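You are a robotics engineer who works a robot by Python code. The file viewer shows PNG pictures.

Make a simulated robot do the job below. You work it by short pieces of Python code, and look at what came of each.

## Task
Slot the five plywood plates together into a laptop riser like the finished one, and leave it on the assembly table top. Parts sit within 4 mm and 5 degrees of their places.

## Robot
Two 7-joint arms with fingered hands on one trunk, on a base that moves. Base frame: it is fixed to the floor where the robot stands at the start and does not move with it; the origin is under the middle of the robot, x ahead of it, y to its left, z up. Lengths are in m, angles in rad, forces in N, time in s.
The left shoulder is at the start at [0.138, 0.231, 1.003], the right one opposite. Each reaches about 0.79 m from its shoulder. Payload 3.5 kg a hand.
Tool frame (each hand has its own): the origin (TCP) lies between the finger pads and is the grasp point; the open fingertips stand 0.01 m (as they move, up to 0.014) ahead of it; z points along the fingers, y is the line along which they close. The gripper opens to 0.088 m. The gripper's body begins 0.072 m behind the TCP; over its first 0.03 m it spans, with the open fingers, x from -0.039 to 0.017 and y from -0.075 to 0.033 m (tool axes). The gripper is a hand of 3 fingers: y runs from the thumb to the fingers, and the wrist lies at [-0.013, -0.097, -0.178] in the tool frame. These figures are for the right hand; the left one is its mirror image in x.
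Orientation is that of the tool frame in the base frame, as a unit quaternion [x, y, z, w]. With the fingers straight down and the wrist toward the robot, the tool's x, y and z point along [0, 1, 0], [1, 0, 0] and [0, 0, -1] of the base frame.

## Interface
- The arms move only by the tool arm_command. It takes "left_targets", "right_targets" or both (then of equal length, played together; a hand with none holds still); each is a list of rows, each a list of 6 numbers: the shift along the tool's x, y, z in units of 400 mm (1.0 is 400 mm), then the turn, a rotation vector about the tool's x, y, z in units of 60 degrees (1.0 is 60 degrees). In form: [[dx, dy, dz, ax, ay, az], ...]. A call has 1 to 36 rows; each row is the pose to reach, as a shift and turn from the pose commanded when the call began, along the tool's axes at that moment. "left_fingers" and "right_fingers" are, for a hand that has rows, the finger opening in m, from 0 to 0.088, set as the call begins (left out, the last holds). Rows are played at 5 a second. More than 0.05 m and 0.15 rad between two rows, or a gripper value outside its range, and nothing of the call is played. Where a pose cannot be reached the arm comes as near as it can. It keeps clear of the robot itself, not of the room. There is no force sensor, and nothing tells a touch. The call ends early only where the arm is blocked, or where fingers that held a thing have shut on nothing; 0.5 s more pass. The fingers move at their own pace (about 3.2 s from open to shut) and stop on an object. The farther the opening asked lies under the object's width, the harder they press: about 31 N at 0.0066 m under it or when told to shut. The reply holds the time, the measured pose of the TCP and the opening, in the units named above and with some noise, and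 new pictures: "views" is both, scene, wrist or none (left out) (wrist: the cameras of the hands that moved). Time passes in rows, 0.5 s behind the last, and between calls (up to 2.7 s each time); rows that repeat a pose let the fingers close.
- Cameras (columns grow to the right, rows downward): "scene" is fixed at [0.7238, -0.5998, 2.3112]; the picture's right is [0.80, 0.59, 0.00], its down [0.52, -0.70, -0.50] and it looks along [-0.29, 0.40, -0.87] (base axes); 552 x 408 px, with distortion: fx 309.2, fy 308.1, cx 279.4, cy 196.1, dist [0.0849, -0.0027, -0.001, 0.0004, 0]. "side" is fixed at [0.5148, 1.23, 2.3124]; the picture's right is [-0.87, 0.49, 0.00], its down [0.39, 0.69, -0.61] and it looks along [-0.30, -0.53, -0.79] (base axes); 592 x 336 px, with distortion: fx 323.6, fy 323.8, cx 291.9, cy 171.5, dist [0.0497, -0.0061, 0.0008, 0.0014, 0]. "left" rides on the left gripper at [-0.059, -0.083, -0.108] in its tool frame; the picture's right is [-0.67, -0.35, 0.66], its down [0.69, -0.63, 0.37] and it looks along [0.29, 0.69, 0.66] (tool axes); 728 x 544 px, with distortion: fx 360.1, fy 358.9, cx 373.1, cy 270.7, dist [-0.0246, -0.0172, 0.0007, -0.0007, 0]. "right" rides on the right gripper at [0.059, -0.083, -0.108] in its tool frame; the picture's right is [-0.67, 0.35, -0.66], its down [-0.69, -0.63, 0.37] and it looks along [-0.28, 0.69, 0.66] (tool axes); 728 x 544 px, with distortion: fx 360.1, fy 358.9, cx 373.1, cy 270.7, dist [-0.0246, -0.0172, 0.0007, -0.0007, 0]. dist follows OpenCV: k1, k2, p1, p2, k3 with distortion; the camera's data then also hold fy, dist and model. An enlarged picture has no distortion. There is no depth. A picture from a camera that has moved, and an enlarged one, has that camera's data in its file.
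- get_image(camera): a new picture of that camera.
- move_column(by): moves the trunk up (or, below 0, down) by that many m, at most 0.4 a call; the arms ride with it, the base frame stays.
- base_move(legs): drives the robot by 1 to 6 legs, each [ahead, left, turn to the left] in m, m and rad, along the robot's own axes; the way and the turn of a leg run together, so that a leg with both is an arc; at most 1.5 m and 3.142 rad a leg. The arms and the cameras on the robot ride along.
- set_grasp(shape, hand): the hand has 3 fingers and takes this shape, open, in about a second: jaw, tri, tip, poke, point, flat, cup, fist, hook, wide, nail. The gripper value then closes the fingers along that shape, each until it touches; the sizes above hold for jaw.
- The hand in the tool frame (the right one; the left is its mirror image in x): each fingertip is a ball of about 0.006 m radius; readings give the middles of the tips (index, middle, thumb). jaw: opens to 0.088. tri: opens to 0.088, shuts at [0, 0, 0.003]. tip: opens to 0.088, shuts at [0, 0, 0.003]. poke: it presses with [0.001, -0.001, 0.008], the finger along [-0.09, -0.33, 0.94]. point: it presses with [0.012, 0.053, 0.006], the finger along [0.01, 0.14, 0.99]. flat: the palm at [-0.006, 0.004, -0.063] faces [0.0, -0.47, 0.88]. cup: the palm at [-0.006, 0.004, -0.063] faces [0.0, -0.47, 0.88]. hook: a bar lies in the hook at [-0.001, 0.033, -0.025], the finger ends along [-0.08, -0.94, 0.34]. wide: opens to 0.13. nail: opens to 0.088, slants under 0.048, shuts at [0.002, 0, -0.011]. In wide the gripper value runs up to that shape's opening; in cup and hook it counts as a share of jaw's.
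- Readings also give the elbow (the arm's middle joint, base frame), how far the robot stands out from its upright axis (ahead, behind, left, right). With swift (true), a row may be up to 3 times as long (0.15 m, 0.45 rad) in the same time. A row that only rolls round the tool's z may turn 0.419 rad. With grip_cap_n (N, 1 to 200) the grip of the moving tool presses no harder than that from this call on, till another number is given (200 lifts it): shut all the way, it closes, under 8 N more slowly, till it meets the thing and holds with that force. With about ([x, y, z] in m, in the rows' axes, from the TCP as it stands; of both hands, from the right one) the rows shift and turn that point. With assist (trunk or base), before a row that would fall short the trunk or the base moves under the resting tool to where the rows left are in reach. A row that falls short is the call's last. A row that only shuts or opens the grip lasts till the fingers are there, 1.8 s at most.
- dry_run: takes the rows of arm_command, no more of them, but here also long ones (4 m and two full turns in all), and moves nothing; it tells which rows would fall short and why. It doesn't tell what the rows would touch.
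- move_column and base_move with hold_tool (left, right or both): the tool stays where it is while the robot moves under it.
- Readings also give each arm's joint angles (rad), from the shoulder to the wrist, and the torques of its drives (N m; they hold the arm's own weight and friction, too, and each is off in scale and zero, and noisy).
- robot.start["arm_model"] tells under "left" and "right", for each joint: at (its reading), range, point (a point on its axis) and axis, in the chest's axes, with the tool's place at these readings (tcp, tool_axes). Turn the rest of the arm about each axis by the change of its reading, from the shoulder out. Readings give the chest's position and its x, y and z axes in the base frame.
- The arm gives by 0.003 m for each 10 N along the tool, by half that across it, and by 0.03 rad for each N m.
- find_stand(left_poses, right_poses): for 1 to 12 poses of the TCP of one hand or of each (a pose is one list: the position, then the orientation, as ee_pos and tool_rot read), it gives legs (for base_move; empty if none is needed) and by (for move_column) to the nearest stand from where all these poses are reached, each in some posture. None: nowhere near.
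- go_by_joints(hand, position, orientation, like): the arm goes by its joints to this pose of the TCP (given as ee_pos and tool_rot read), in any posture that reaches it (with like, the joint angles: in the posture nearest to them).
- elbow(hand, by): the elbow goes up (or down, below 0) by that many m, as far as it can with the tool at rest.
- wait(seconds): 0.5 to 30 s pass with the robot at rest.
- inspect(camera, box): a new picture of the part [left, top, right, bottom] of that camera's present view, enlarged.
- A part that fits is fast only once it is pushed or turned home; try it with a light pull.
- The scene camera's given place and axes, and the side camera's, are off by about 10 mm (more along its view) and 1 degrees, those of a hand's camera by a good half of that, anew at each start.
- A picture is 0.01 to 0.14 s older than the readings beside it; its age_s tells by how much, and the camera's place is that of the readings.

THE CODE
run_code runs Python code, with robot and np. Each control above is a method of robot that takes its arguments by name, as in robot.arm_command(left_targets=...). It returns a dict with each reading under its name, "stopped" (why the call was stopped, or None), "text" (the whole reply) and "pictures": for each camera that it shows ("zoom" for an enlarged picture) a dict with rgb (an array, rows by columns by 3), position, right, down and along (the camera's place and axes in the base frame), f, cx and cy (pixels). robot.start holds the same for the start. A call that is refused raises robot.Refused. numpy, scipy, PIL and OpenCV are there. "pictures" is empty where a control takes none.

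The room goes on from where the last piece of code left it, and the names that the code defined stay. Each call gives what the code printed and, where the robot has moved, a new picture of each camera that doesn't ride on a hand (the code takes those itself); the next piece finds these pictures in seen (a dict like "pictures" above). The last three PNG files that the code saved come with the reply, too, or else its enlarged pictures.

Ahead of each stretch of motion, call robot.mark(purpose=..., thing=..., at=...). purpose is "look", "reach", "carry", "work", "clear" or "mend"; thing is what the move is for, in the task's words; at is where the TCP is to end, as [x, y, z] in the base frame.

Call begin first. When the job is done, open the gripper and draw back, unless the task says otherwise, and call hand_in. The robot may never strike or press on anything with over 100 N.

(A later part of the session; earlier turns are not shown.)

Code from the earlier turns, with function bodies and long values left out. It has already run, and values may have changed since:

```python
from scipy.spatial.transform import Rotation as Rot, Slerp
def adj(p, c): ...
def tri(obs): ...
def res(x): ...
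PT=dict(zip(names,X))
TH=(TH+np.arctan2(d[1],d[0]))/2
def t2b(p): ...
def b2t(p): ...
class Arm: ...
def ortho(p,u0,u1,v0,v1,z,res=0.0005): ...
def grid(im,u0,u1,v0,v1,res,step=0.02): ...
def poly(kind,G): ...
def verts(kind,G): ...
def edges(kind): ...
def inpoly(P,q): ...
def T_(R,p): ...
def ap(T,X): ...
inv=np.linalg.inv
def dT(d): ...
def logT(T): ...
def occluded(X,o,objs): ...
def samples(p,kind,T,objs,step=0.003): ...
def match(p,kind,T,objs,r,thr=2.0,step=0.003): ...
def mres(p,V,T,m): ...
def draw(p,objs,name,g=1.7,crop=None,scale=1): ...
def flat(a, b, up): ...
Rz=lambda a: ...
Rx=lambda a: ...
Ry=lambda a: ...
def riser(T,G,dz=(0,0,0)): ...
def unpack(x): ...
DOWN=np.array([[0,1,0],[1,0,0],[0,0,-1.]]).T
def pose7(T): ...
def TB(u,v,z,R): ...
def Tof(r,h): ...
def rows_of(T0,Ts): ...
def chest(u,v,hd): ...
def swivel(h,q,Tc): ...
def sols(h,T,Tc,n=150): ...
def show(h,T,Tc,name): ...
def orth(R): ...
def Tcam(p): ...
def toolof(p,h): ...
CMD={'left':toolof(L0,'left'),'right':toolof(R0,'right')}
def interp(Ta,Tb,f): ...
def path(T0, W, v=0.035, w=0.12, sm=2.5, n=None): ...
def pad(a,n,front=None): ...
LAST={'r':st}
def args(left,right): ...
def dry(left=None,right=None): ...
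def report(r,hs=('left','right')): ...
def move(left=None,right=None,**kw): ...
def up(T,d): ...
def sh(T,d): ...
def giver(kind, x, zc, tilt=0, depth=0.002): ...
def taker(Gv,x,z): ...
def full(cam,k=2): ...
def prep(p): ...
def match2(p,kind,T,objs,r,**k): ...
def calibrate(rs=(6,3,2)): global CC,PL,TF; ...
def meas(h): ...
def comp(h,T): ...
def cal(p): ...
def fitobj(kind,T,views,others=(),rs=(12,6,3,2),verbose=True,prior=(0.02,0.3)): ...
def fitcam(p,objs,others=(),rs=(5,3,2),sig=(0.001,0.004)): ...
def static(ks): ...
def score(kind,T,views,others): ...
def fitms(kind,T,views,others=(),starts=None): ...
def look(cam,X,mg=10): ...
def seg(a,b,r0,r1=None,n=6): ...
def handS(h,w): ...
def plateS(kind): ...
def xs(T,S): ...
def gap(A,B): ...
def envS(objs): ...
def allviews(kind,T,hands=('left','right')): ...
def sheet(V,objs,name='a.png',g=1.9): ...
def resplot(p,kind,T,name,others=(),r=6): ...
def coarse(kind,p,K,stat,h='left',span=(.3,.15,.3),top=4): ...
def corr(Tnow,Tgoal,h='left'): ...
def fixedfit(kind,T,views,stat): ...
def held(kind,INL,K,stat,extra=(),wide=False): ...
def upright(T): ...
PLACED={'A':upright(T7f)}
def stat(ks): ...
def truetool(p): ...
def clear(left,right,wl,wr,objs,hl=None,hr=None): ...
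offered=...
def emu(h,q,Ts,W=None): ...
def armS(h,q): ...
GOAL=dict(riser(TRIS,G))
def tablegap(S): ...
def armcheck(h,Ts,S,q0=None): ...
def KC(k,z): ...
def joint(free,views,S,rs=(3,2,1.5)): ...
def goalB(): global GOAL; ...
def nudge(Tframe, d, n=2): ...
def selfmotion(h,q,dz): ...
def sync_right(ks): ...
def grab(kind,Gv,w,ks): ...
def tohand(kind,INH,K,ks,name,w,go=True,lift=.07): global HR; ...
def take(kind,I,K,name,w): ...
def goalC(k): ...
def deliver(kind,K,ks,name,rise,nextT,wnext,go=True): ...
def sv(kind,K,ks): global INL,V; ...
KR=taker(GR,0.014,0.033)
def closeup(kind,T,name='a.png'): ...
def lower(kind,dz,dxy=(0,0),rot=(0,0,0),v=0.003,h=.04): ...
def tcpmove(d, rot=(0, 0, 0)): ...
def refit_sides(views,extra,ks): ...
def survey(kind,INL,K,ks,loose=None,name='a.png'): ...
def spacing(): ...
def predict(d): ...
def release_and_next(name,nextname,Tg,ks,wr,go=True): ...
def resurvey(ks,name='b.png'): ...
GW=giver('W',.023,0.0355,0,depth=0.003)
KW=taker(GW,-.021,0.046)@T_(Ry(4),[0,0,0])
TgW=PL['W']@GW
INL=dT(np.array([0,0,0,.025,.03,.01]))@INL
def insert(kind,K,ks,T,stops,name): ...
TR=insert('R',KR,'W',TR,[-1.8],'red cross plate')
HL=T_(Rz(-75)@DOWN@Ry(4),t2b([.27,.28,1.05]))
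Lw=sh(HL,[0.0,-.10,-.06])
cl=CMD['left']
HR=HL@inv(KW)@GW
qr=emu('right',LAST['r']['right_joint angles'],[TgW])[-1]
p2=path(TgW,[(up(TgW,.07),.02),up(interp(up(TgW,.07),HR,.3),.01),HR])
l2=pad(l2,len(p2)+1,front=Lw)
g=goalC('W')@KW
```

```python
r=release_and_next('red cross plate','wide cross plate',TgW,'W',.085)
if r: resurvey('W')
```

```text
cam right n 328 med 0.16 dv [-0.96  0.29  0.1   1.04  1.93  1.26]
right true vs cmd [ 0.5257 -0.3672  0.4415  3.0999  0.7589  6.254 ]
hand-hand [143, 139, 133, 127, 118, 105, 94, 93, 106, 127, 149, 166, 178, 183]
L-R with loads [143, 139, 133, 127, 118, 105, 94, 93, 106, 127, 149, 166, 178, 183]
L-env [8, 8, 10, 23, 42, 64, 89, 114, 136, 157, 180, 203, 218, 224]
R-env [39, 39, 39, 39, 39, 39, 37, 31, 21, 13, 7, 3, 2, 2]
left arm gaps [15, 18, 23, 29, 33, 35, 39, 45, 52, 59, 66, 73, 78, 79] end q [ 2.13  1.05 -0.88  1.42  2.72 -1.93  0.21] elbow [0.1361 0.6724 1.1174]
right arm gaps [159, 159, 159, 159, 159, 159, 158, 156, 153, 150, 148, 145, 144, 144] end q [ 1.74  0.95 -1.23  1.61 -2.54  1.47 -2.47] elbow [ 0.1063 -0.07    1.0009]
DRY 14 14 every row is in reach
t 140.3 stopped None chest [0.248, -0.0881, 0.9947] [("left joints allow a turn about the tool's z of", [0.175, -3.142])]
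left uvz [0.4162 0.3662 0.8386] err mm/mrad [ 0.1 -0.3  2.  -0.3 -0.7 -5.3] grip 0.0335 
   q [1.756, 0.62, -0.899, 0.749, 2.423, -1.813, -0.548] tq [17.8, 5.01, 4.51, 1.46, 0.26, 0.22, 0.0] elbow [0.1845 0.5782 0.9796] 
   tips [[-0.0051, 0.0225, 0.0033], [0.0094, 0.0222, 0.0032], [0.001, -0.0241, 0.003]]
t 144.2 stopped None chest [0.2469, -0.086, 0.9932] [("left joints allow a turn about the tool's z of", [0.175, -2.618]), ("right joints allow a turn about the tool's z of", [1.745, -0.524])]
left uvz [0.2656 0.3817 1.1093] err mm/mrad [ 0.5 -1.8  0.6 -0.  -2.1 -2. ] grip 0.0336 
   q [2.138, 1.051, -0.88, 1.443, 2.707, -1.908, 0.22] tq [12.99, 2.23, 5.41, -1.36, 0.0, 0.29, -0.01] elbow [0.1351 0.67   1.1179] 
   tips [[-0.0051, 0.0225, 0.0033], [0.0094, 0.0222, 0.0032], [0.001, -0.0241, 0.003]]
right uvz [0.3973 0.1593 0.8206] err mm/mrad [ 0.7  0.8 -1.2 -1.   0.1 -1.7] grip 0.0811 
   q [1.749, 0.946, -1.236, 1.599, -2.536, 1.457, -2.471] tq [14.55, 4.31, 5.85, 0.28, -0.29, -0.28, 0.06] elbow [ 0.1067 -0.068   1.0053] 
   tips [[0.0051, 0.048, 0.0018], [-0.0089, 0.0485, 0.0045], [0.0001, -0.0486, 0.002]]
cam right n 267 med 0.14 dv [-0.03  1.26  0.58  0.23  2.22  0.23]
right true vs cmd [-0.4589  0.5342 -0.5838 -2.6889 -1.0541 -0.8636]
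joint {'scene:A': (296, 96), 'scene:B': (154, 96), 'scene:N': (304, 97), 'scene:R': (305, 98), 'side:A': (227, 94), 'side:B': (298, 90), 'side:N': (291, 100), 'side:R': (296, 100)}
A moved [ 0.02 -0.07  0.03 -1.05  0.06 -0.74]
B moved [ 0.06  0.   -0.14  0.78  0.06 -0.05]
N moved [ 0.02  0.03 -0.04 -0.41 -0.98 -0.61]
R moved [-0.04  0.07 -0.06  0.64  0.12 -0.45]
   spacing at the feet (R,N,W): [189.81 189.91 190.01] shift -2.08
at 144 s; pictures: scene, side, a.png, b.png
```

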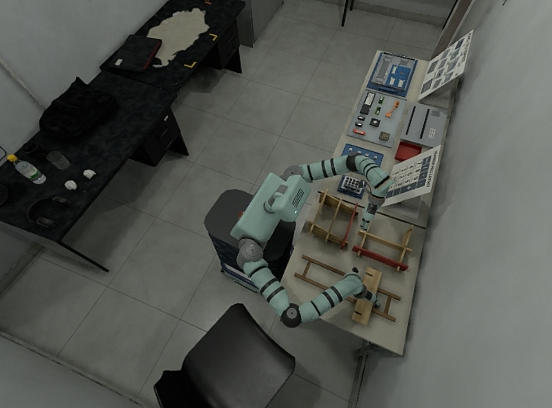

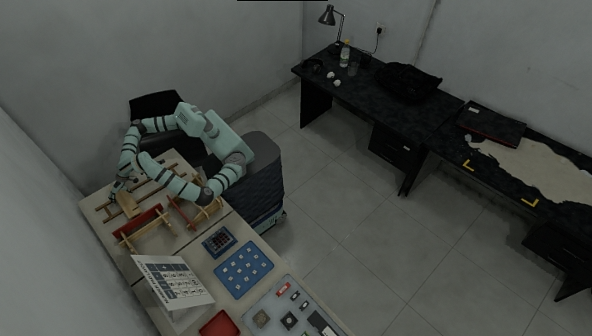

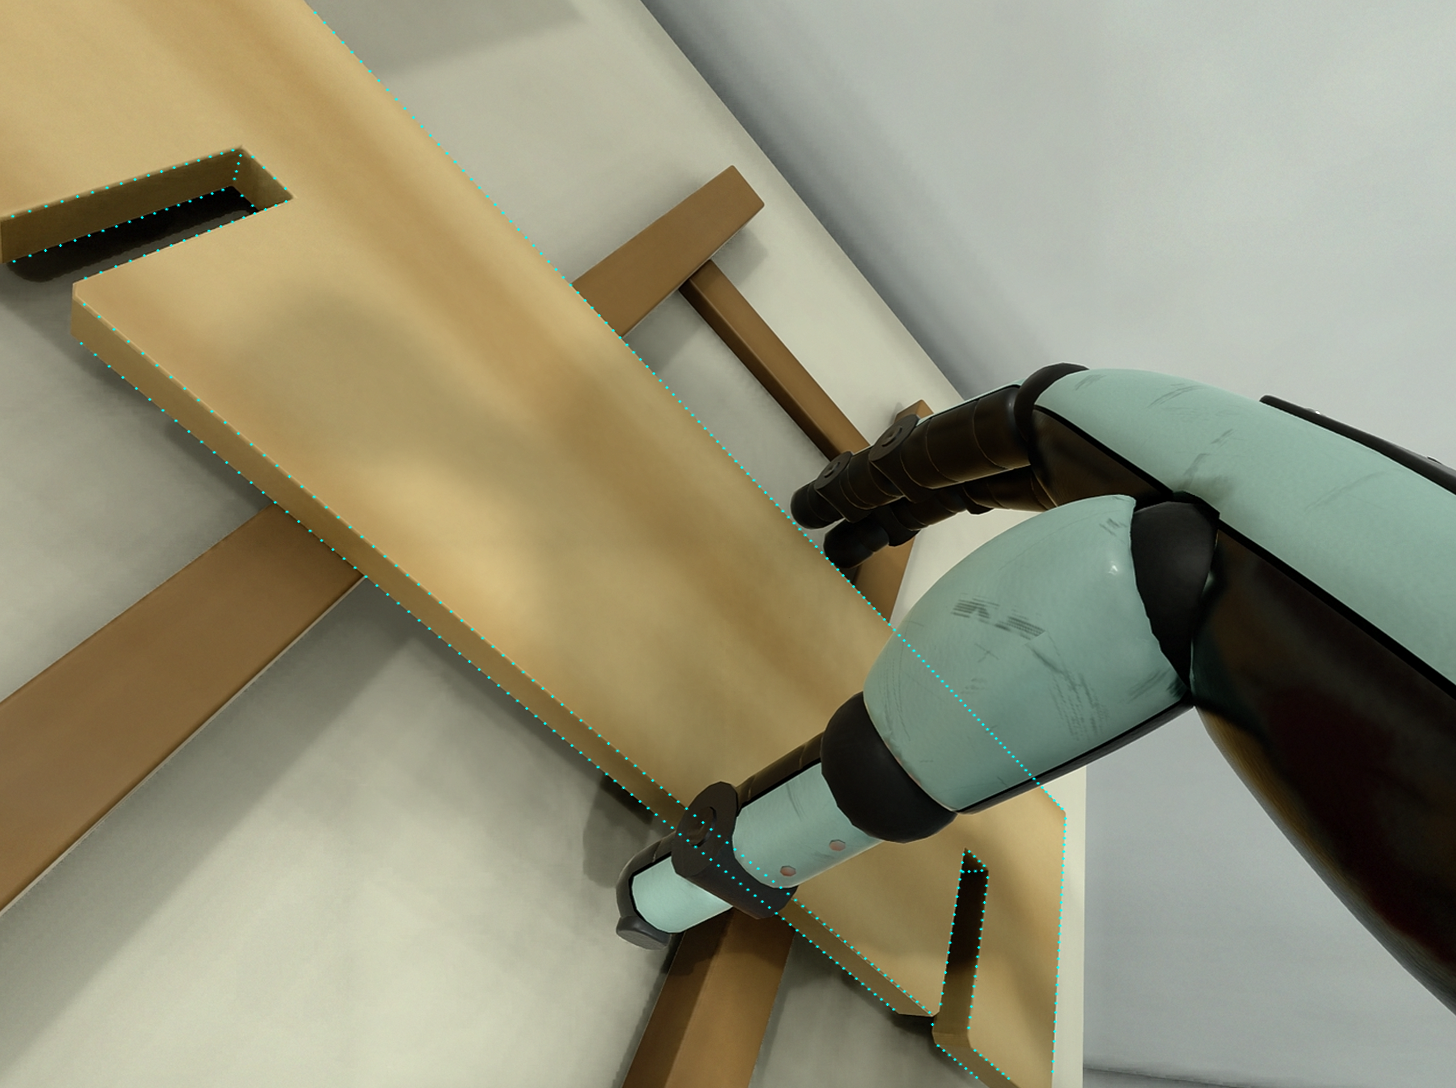

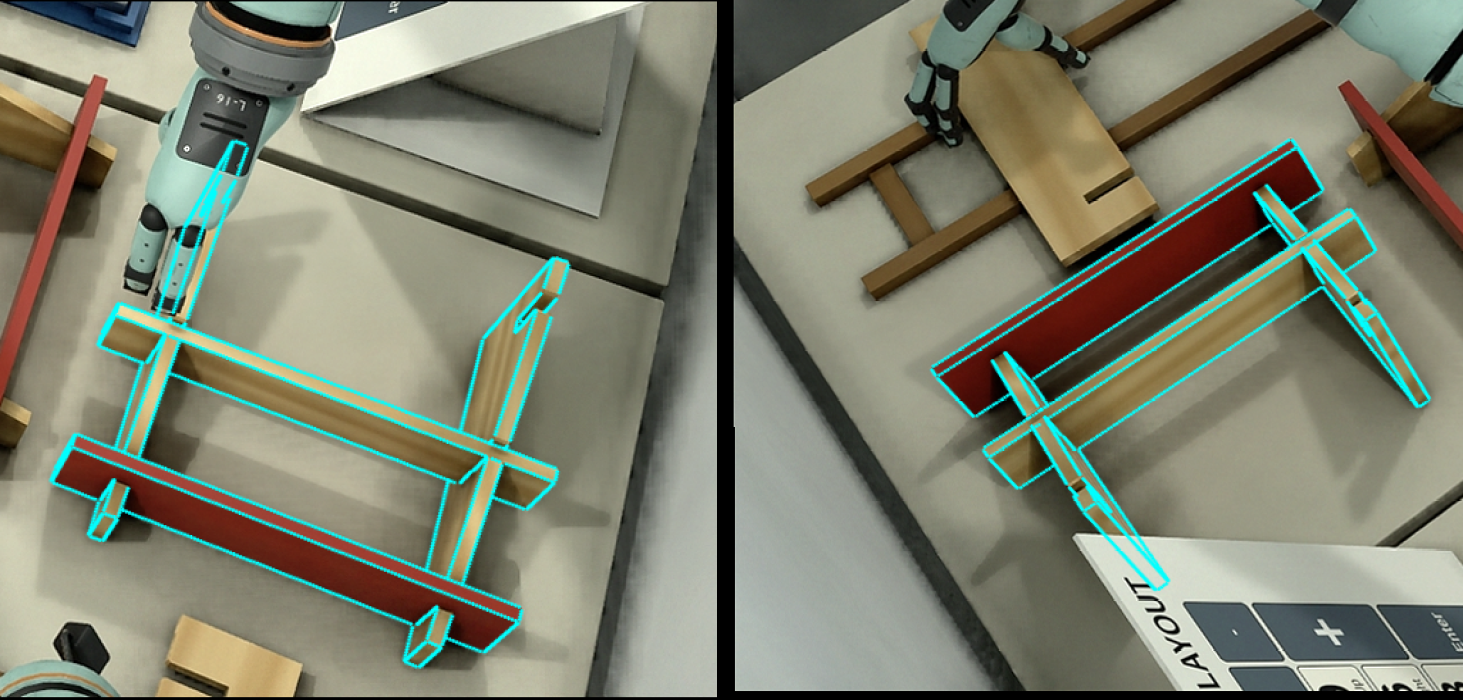

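```python
INH=grab('W',GW,0.058,'')
e=logT(INH@GW)
if np.abs(e[:3]).max()<.003 and np.abs(e[3:]).max()<.04:
    HR=HL@inv(KW)@inv(INH);c=CMD['right']
    pr=path(c,[(up(c,.07),.02),up(interp(up(c,.07),HR,.3),.01),HR]);pl=path(CMD['left'],[sh(HL,[0,-.04,-.07]),up(HL,.063)],v=.015);pl=pad(pl,len(pr)+2,front=CMD['left'])
    o=clear(pl,pr,.03,.068,stat(''),hr=('W',INH));armcheck('right',pr,stat(''))
    if dry(pl,pr) and o[1].min()>=18:
        robot.mark(purpose='carry',thing='wide cross plate, to the left hand',at=list(map(float,HR[:3,3])))
        r=move(pl,pr,left_fingers=0.028)
        I=offered('W',INH,KW,stat(''))
```

```text
t 145.4 stopped None chest [0.2469, -0.0859, 0.9932] [("right joints allow a turn about the tool's z of", [1.745, -0.524])]
right uvz [0.3974 0.1594 0.8204] err mm/mrad [ 0.8  0.8 -1.  -1.1  0.3 -1.9] grip 0.0686 
   q [1.749, 0.948, -1.236, 1.599, -2.536, 1.457, -2.471] tq [14.83, 4.19, 6.07, 0.04, -0.27, -0.28, 0.02] elbow [ 0.1065 -0.0683  1.0021] 
   tips [[0.0055, 0.0402, 0.0027], [-0.0086, 0.0401, 0.0033], [0.0007, -0.0381, 0.0031]]
fit W n 270 med 0.14 inl 0.84 moved [ 0.  0.  0.  0. -0. -0.]
   score 209 from guess [  0.4   0.3   1.3  -2.9 -17.4   1. ]
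in right hand [  0.2588   1.7124   0.425    2.9304   0.9732 -17.4014]
hand-hand [181, 174, 165, 157, 151, 148, 150, 154, 159, 166, 175, 184, 181, 170, 158, 147, 134, 120, 102, 83, 65, 49, 36, 27, 23, 22]
L-R with loads [181, 174, 165, 157, 151, 148, 150, 154, 148, 127, 105, 85, 68, 57, 50, 48, 52, 55, 53, 48, 42, 34, 28, 27, 23, 22]
L-env [225, 225, 225, 225, 225, 225, 225, 225, 225, 225, 225, 225, 225, 225, 225, 225, 226, 230, 237, 241, 244, 246, 247, 247, 247, 248]
R-env [52, 52, 52, 53, 56, 64, 74, 86, 98, 110, 120, 129, 133, 138, 142, 146, 149, 151, 153, 153, 152, 151, 150, 150, 150, 150]
right arm gaps [145, 149, 155, 160, 162, 161, 156, 152, 147, 142, 137, 131, 126, 121, 116, 107, 84, 124, 114, 105, 97, 91, 89, 88] end q [ 1.55  0.92 -1.14  1.42 -2.12 -1.2  -1.77] elbow [ 0.0978 -0.0773  0.9501]
DRY 26 24 every row is in reach
t 151.4 stopped None chest [0.2484, -0.0867, 0.9956] [("left joints allow a turn about the tool's z of", [0.524, -2.443]), ("right joints allow a turn about the tool's z of", [6.283, -2.269])]
left uvz [0.2696 0.2802 1.1114] err mm/mrad [-0.5 -0.3  1.6 -1.9 -2.7 -1.7] grip 0.03 
   q [2.229, 0.778, -0.929, 1.262, 2.564, -1.834, 0.248] tq [13.97, 3.63, 5.58, -0.76, -0.05, 0.35, -0.03] elbow [0.1565 0.5874 1.1289] 
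   tips [[-0.0053, 0.0202, 0.0028], [0.0091, 0.0199, 0.0021], [-0.0001, -0.0215, 0.002]]
right uvz [0.3136 0.2769 1.0372] err mm/mrad [ 0.6 -0.6  0.   2.1  6.2 -0.6] grip 0.0675 
   q [1.648, 0.958, -1.279, 1.452, -1.972, -1.25, -1.831] tq [14.89, 5.28, 6.15, 0.75, 0.5, -0.09, 0.08] elbow [ 0.0983 -0.0808  0.9777] 
   tips [[0.0046, 0.0393, 0.0035], [-0.0096, 0.04, 0.0036], [0.0007, -0.0381, 0.0031]]
fit W n 256 med 0.43 inl 0.73 moved [ 0.   0.   0.   0.  -0.1  0.1]
   score 171 from guess [ -0.    0.5  -0.5  -6.8   4.8 -40.9]
fit W n 334 med 0.14 inl 0.95 moved [ 0. -0. -0. -0. -0. -0.]
   score 269 from guess [-1.3 -1.2  0.   2.8 -0.3  1.3]
taker pose from the left tool [-5.5 -0.  62.2 -6.4 -1.1 34.6]
at 151 s; pictures: scene, side, b.png, a.png
```

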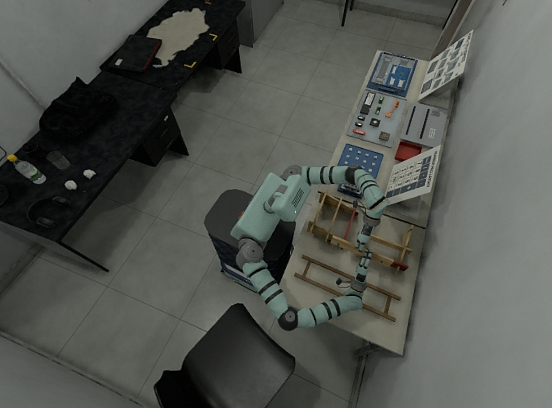

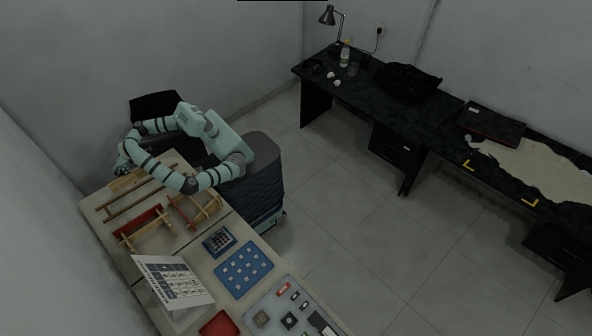

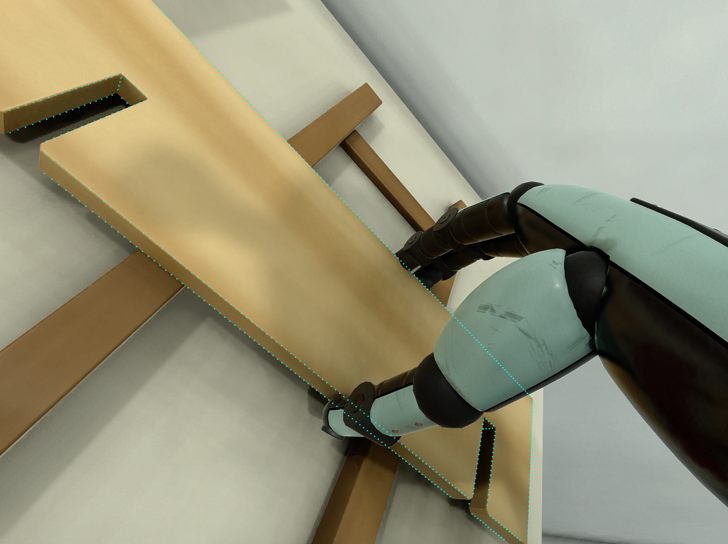

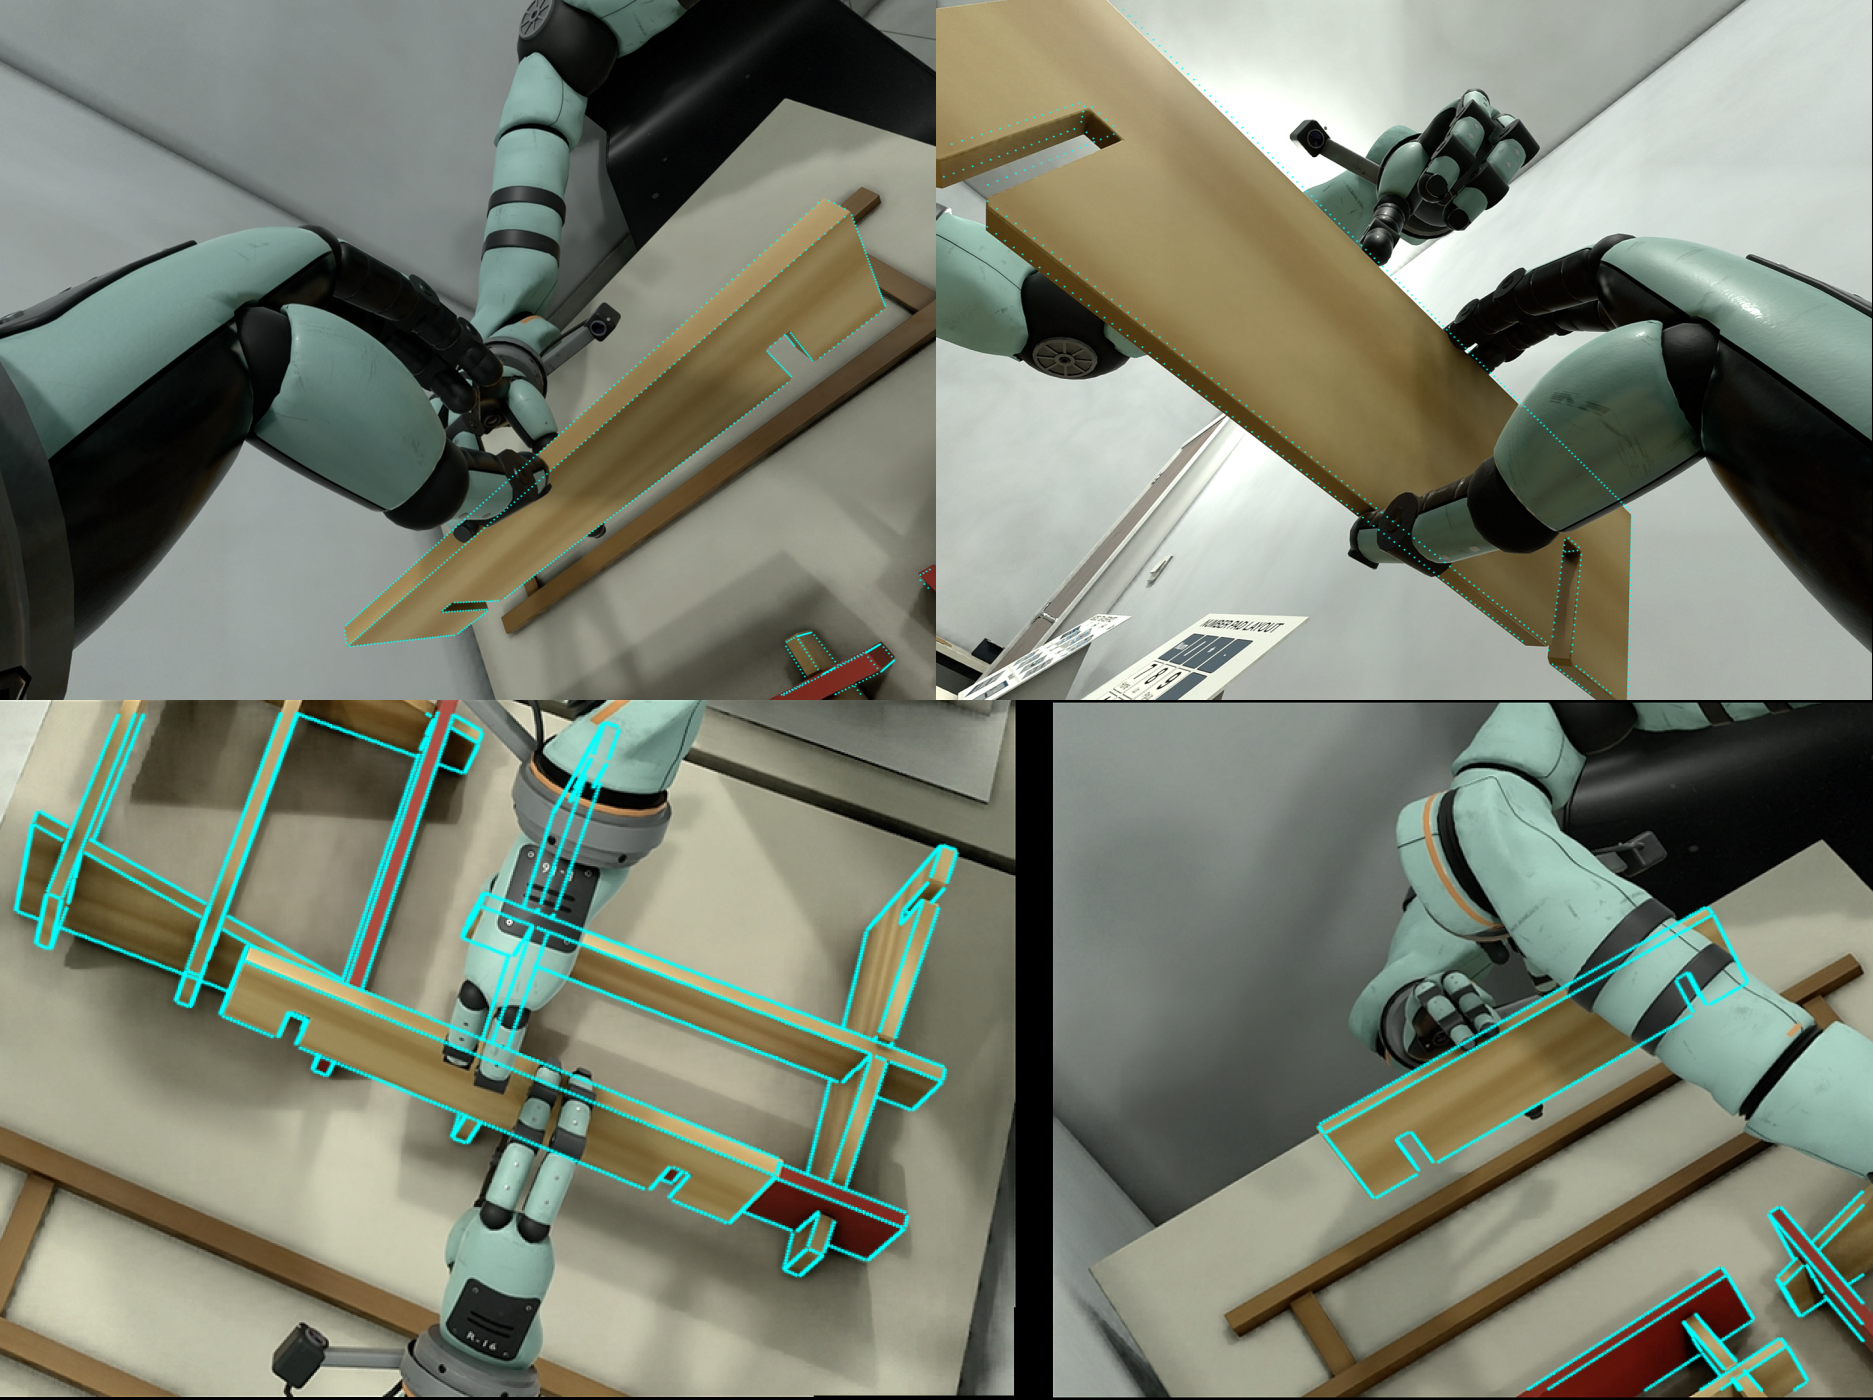

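```python
INH=INH@dT(np.array([0,.5,-.5,-6.8,4.8,-40.9])/1000)
print(gap(xs(KW,handS('left',.028)),xs(inv(INH),handS('right',.068))))
if gap(xs(KW,handS('left',.028)),xs(inv(INH),handS('right',.068)))<.003: KW=taker(GW,-.0225,0.046)@T_(Ry(4),[0,0,0])
INL=take('W',I,KW,'wide cross plate',.068)
```

```text
0.006600352493621651
gap 0.006600352493621651
t 153.3 stopped None chest [0.2485, -0.0866, 0.9956] [("left joints allow a turn about the tool's z of", [0.524, -2.618])]
left uvz [0.2707 0.2808 1.0479] err mm/mrad [ 1.7 -0.9  2.9 -0.2  0.8 -7.5] grip 0.03 
   q [2.068, 0.813, -0.906, 1.452, 2.438, -1.703, 0.208] tq [15.08, 4.08, 6.06, -0.77, 0.05, 0.28, 0.03] elbow [0.167  0.6113 1.09  ] 
   tips [[-0.0053, 0.0202, 0.0028], [0.0091, 0.0199, 0.0021], [-0.0001, -0.0215, 0.002]]
fit W n 322 med 0.18 inl 0.84 moved [ 0.   0.   0.   0.   0.1 -0. ]
   score 252 from guess [-0.7  0.2  0.8 -0.2  5.7 -7.1]
before closing [-0.3563 -0.3676 -0.9941 -0.7049 -5.6963  7.0227]
t 155.6 stopped None chest [0.2484, -0.0866, 0.9956] [("left joints allow a turn about the tool's z of", [0.524, -2.618])]
left uvz [0.2706 0.2807 1.048 ] err mm/mrad [ 1.6 -0.8  2.7 -0.5  1.3 -7.3] grip 0.0063 
   q [2.07, 0.812, -0.904, 1.452, 2.438, -1.703, 0.208] tq [14.32, 4.61, 6.09, -0.95, -0.1, 0.23, 0.01] elbow [0.167  0.6113 1.09  ] 
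   tips [[-0.0056, 0.0058, 0.0028], [0.0102, 0.0059, 0.0028], [0.0002, -0.0106, 0.0018]]
fit W n 326 med 0.17 inl 0.86 moved [ 0. -0.  0. -0.  0. -0.]
   score 258 from guess [ -1.2   1.    0.3  -5.   16.6 -22.8]
closed [ -0.5859  -2.1695  -1.53    -7.0248 -22.7884  29.1271]
at 156 s; pictures: scene, side, a.png
```

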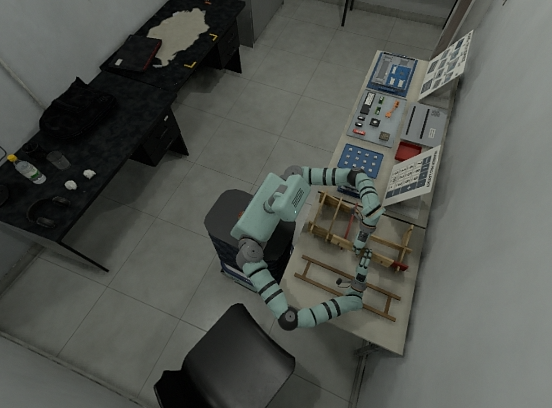

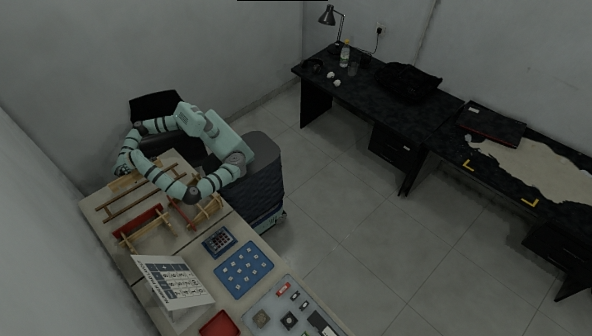

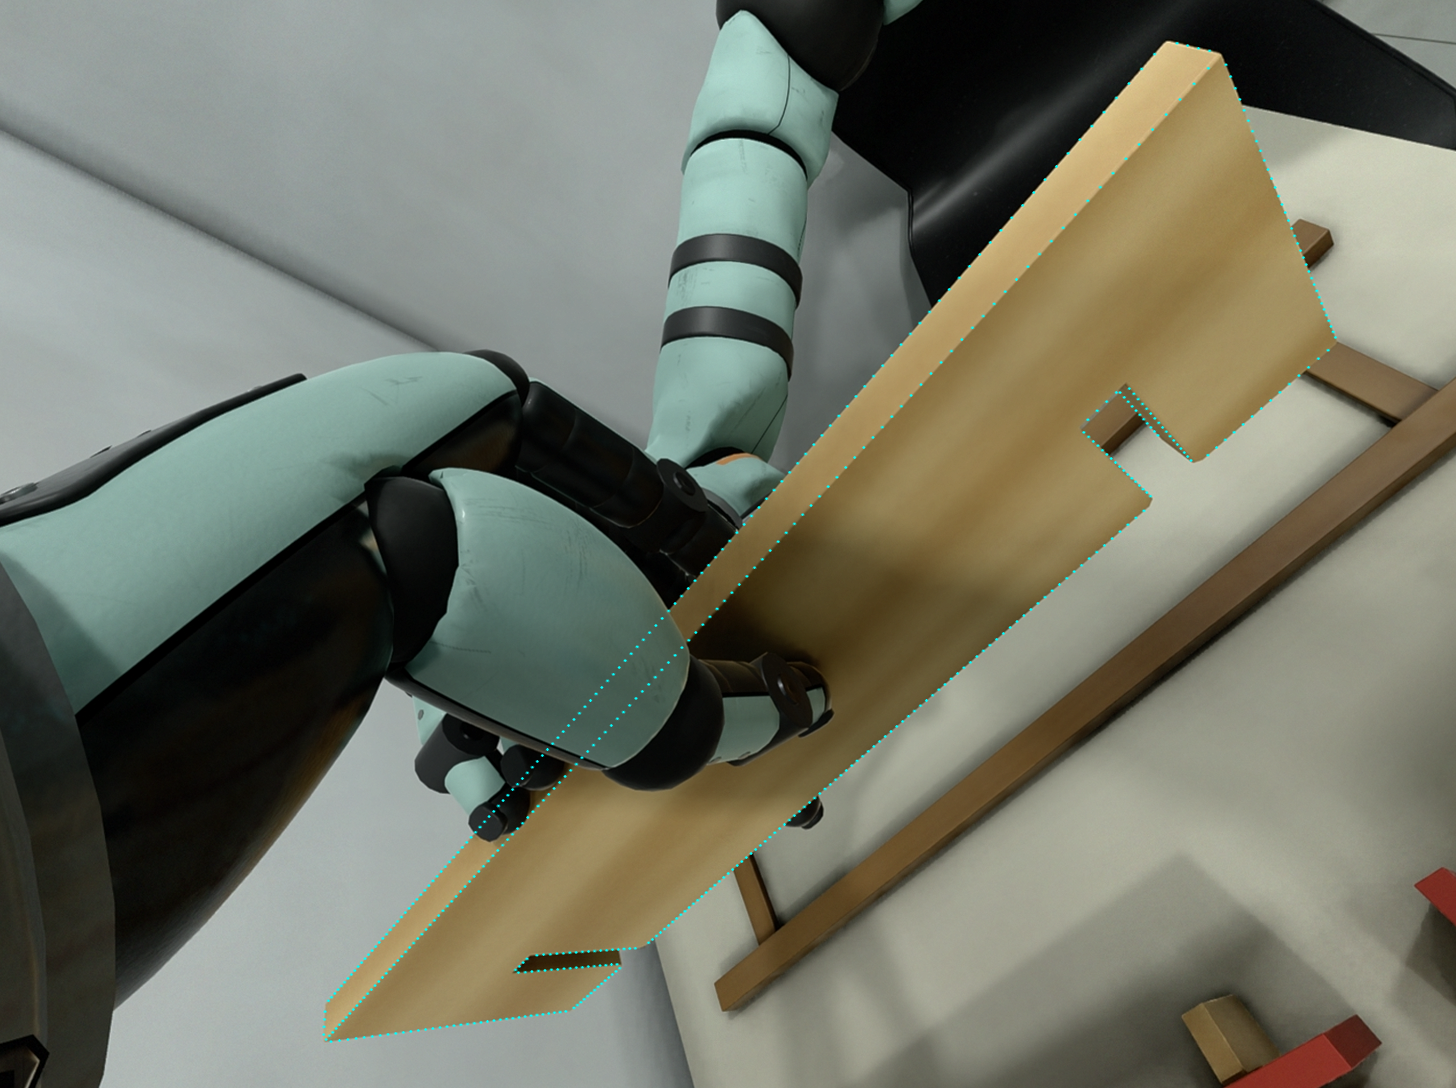

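```python
import inspect as _i
np.set_printoptions(precision=4,suppress=True)
print(CMD['left']); print(CMD['right']); print(INL); print(GOAL['W'])
```

```text
[[ 0.972   0.2249  0.0679  0.706 ]
 [ 0.2246 -0.9744  0.0116 -0.0142]
 [ 0.0687  0.0039 -0.9976  1.0506]
 [ 0.      0.      0.      1.    ]]
[[-0.966   0.0176 -0.2579  0.7508]
 [-0.2579  0.0017  0.9662 -0.0057]
 [ 0.0174  0.9998  0.0029  1.0378]
 [ 0.      0.      0.      1.    ]]
[[ 0.9953  0.029   0.0925  0.0161]
 [ 0.0296 -0.9996 -0.0046 -0.0013]
 [ 0.0924  0.0074 -0.9957  0.0462]
 [ 0.      0.      0.      1.    ]]
[[ 0.9716 -0.2368  0.      0.7723]
 [ 0.2368  0.9716  0.      0.2708]
 [ 0.      0.      1.      0.8357]
 [ 0.      0.      0.      1.    ]]
at 156 s; pictures: none, as the robot has not moved
```

```python
INL0=INL.copy()
INL=dT(np.array([0,0,0,.01,-.05,0]))@INL0
print(INL)
RT=sh(CMD['right'],[0,0,-.13])
print(b2t(RT[:3,3]))
r=deliver('W',KW,'','wide cross plate',.095,RT,.088,go=False)
```

```text
[[ 0.9894  0.0289  0.1422  0.0137]
 [ 0.0284 -0.9996  0.0053 -0.0018]
 [ 0.1423 -0.0012 -0.9898  0.0469]
 [ 0.      0.      0.      1.    ]]
Traceback (most recent call last):
  File "code80", line 6, in <module>
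    print(b2t(RT[:3,3]))
          ~~~^^^^^^^^^^
  File "code6", line 5, in b2t
    def b2t(p): return (np.asarray(p)-OT)@RT
                       ~~~~~~~~~~~~~~~~~~^~~
ValueError: matmul: Input operand 1 has a mismatch in its core dimension 0, with gufunc signature (n?,k),(k,m?)->(n?,m?) (size 4 is different from 3)
at 156 s; pictures: none, as the robot has not moved
```

```python
import linecache
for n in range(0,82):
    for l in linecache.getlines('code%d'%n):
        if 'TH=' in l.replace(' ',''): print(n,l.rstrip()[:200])
print(np.shape(TH))
d_=PT['Tpn']-PT['Tmn']+PT['Tpf']-PT['Tmf']; th_=np.arctan2(-d_[0],d_[1]); d_=PT['Tmf']-PT['Tmn']+PT['Tpf']-PT['Tpn']; th_=(th_+np.arctan2(d_[1],d_[0]))/2
RT=Rot.from_euler('z',th_).as_matrix()
print(np.degrees(th_), b2t(CMD['left'][:3,3]), b2t(CMD['right'][:3,3]))
REST_R=sh(CMD['right'],[0,0,-.13])
print(b2t(REST_R[:3,3]))
r=deliver('W',KW,'','wide cross plate',.095,REST_R,.088,go=False)
```

```text
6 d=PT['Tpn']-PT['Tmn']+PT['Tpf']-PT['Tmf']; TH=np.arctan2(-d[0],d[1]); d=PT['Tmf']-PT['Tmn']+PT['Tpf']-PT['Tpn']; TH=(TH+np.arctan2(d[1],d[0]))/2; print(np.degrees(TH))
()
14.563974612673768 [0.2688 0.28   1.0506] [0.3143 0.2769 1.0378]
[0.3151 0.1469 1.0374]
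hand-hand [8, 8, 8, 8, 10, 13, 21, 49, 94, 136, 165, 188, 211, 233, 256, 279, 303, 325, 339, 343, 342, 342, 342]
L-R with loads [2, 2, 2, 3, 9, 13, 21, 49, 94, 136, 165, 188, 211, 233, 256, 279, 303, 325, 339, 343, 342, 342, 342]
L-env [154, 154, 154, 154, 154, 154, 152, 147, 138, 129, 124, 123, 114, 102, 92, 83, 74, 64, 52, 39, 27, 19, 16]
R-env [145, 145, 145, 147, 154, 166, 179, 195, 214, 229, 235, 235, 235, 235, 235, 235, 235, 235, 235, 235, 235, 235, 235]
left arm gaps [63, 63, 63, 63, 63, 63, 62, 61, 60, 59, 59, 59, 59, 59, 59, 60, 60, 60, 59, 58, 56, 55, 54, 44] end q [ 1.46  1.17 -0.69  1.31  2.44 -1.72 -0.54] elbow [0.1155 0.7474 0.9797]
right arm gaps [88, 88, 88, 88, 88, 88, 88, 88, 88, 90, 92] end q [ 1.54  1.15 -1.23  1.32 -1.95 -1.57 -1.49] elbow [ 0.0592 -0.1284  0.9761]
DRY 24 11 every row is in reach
at 156 s; pictures: scene, side
```

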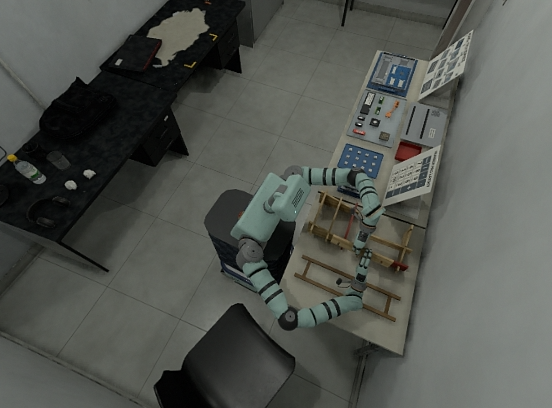

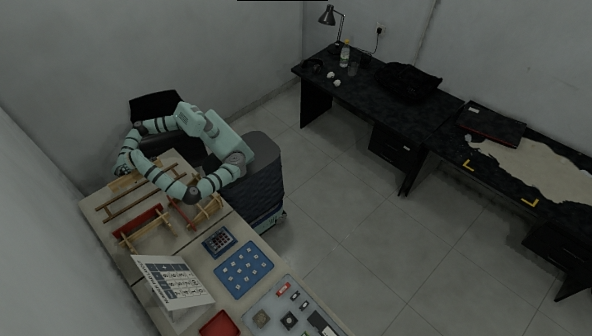

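```python
r=deliver('W',KW,'','wide cross plate',.097,REST_R,.088)
if r is not None:
    TW=sv('W',KW,'')
    print(np.round(logT(inv(INL0)@INL)*1000,1))
```

```text
hand-hand [8, 8, 8, 8, 10, 13, 21, 49, 94, 135, 165, 187, 210, 233, 255, 279, 302, 324, 339, 344, 342, 342, 342]
L-R with loads [2, 2, 2, 3, 9, 13, 21, 49, 94, 135, 165, 187, 210, 233, 255, 279, 302, 324, 339, 344, 342, 342, 342]
L-env [154, 154, 154, 154, 154, 154, 152, 147, 138, 130, 125, 124, 115, 104, 93, 85, 76, 66, 54, 41, 29, 21, 18]
R-env [145, 145, 145, 147, 154, 166, 179, 195, 214, 229, 235, 235, 235, 235, 235, 235, 235, 235, 235, 235, 235, 235, 235]
left arm gaps [63, 63, 63, 63, 63, 63, 62, 61, 60, 59, 59, 59, 59, 59, 60, 60, 60, 61, 60, 58, 56, 55, 54, 44] end q [ 1.46  1.17 -0.69  1.31  2.44 -1.72 -0.54] elbow [0.1155 0.7475 0.9797]
right arm gaps [88, 88, 88, 88, 88, 88, 88, 88, 88, 90, 92] end q [ 1.54  1.15 -1.23  1.32 -1.95 -1.57 -1.49] elbow [ 0.0592 -0.1284  0.9761]
DRY 24 11 every row is in reach
t 162.3 stopped None chest [0.2486, -0.0867, 0.9943] [("left joints allow a turn about the tool's z of", [0.349, -3.316]), ("right joints allow a turn about the tool's z of", [3.84, -1.222])]
left uvz [0.3852 0.5374 0.9739] err mm/mrad [ 0.2 -0.1  3.4  1.8 -2.2 -2.9] grip 0.0064 
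   q [1.712, 1.192, -0.761, 1.222, 2.588, -1.899, -0.386] tq [14.34, 5.1, 6.15, 0.09, 0.22, 0.33, -0.02] elbow [0.1242 0.7331 1.0322] 
   tips [[-0.0047, 0.0052, 0.0023], [0.0108, 0.0055, 0.0023], [0.0, -0.0115, 0.0022]]
right uvz [0.3146 0.1467 1.0367] err mm/mrad [ 0.5 -0.7 -0.3  3.7  7.3 -0.4] grip 0.0813 
   q [1.56, 1.171, -1.237, 1.36, -1.944, -1.546, -1.497] tq [12.95, 5.45, 5.52, 0.16, 0.39, 0.01, 0.06] elbow [ 0.0573 -0.132   0.9811] 
   tips [[0.0056, 0.0492, 0.0028], [-0.0094, 0.0493, 0.0032], [0.0002, -0.0502, 0.0008]]
fit W n 303 med 0.18 inl 0.92 moved [ 0.   0.   0.  -0.1  0.1 -0.2]
   score 212 from guess [ -0.6  -1.   -1.  -52.1  33.1  33.3]
fit W n 568 med 0.11 inl 0.96 moved [ 0.   0.   0.   0.2 -0.   0.1]
joint {'left:A': (167, 95), 'left:B': (208, 61), 'left:N': (11, 54), 'left:R': (65, 84), 'left:W': (295, 74), 'scene:A': (262, 90), 'scene:B': (263, 95), 'scene:N': (304, 99), 'scene:R': (307, 98), 'scene:W': (354, 92), 'side:A': (173, 90), 'side:B': (131, 91), 'side:N': (20, 90), 'side:R': (183, 98), 'side:W': (206, 95)}
A moved [ 0.87 -0.19  0.54 -2.38 -0.11 -1.08]
B moved [ 0.18 -0.07  0.05 -1.18 -0.39 -0.25]
N moved [-0.06  0.03  0.13  4.13  0.99  0.49]
R moved [-0.01  0.08 -0.08  1.92  0.24  0.07]
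in hand [   0.3   -2.8   -1.1  -45.5 -106.7   -9.9]
>> to goal [ -0.46   0.01  92.14 -46.36  28.51  37.11]  tool vs cmd [-0.21 -1.79  2.91  0.51 -0.95 -2.7 ]
   slot A along cross (u) -0.62  across (v) 3.51  over side slot bottom 52.9 lean -1.1
   slot B along cross (u) -0.13  across (v) -3.38  over side slot bottom 59.0 lean -2.1
[ -2.9  -0.6  -1.9 -42.8  83.2  35.9]
at 166 s; pictures: scene, side, a.png
```

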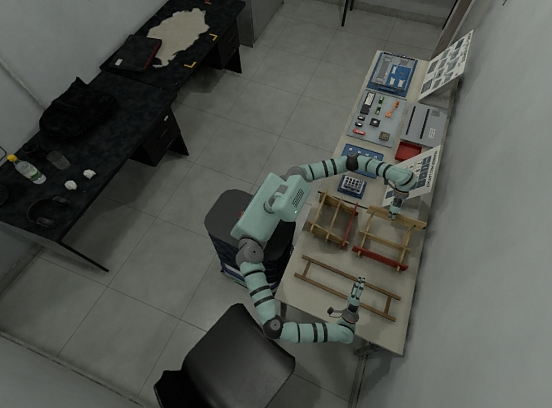

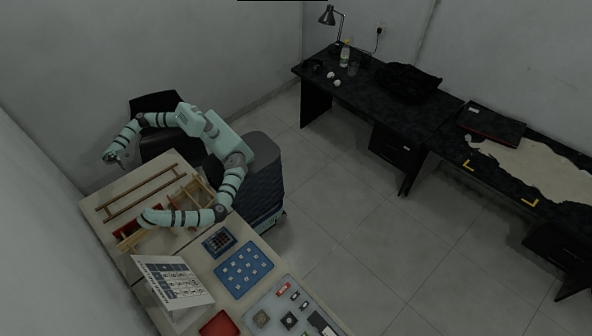

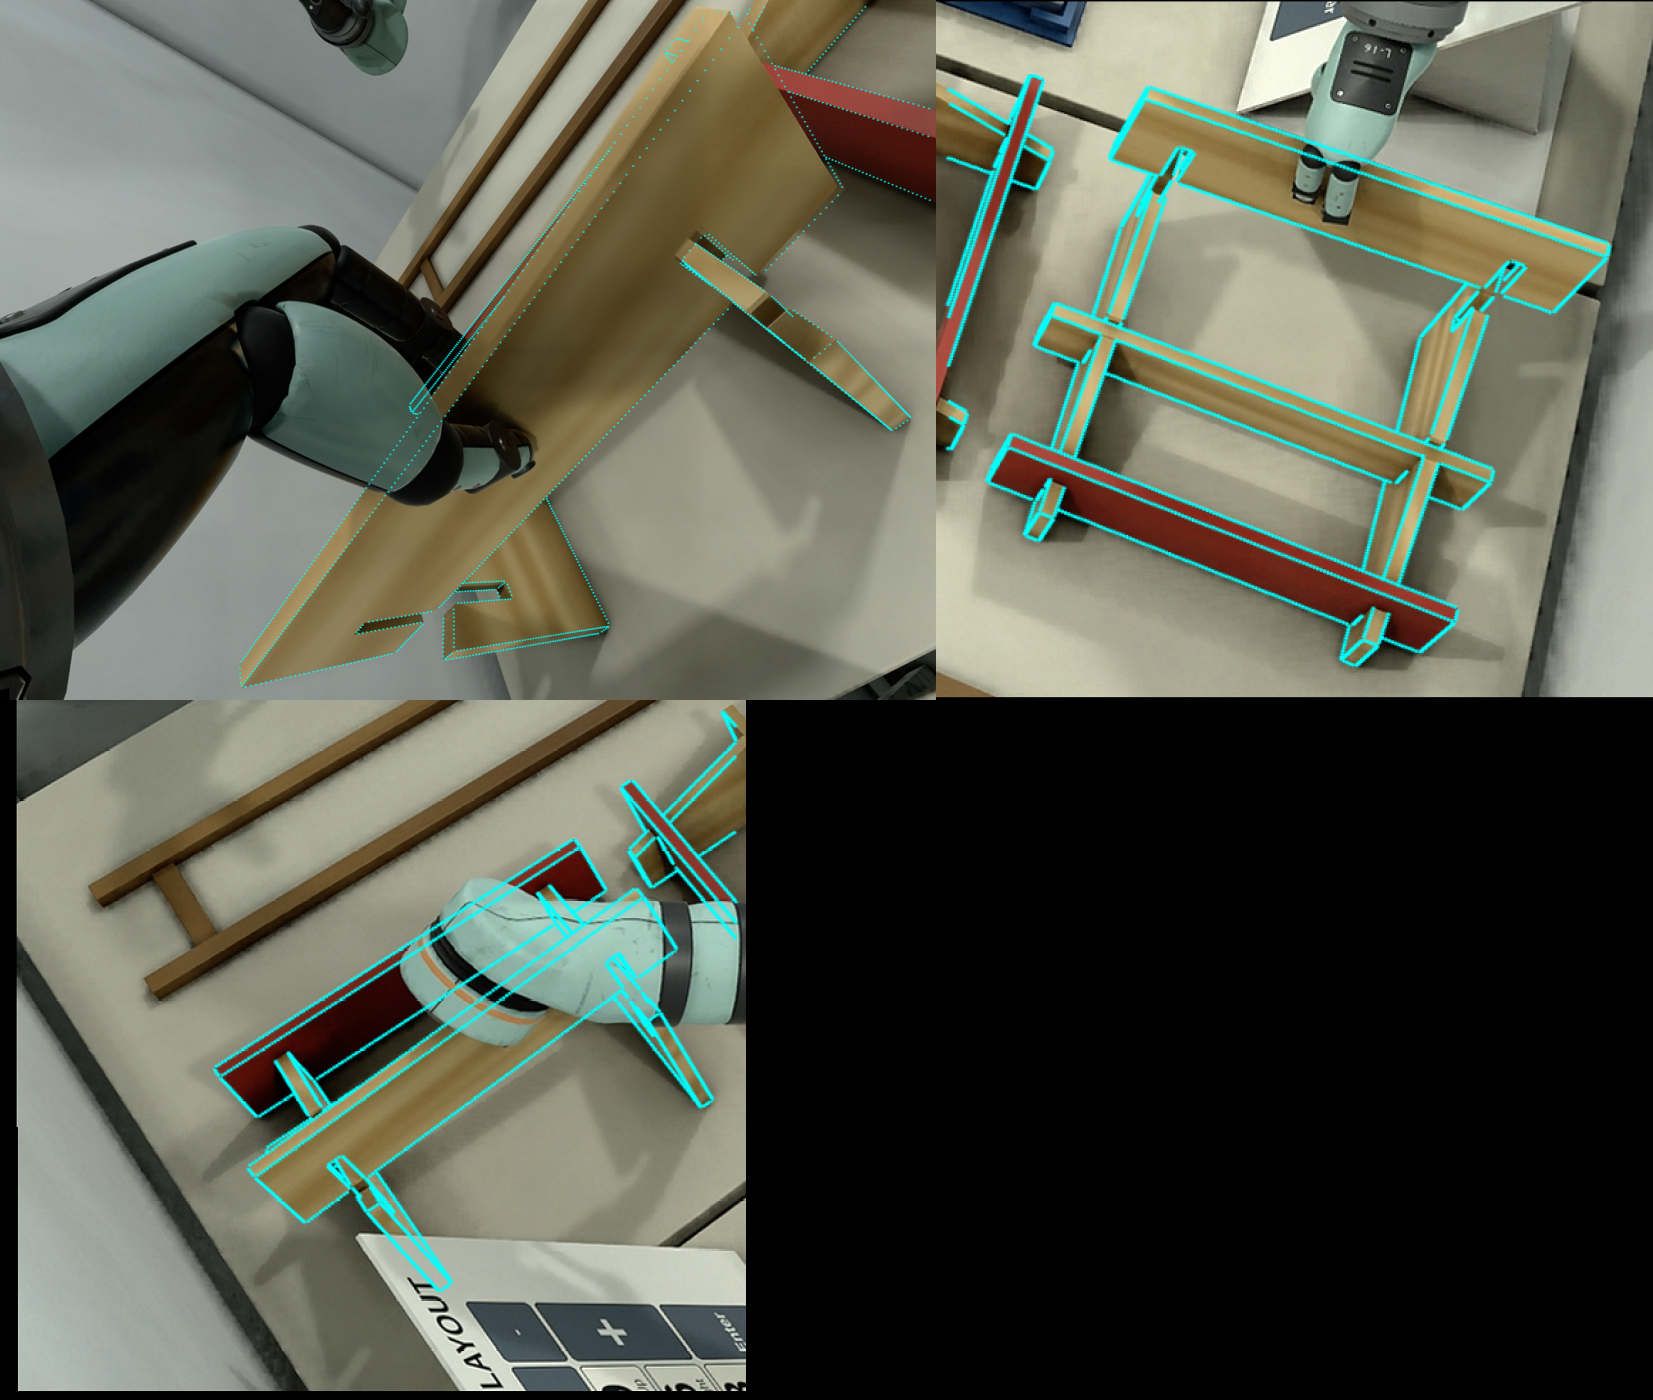

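```python
pl=path(CMD['left'],[corr(TW,up(GOAL['W'],.089)),corr(TW,up(GOAL['W'],.081))],v=.003,w=.035,sm=1.5)
end=corr(TW,up(GOAL['W'],-.002))
full_=pl+path(pl[-1],[end],v=.01)
armcheck('left',full_,stat(''));dry(full_)
print(b2t(end[:3,3]), 'wrist', b2t(ap(end,[0.013,-0.097,-0.178])),'cam',b2t(ap(end,[-0.059,-0.083,-0.108])))
r=robot.get_image(camera='left');print(r['text'])
```

```text
left arm gaps [55, 55, 55, 55, 54, 54, 54, 54, 53, 52, 51, 50, 49, 48, 47, 46, 45, 45] end q [ 1.49  1.18 -0.72  1.33  2.42 -1.72 -0.56] elbow [0.1167 0.7463 0.9854]
DRY 18 0 every row is in reach
[0.3834 0.5359 0.8823] wrist [0.368  0.6259 1.0637] cam [0.3088 0.6167 0.982 ]
taken
at 168 s; pictures: scene, side
```

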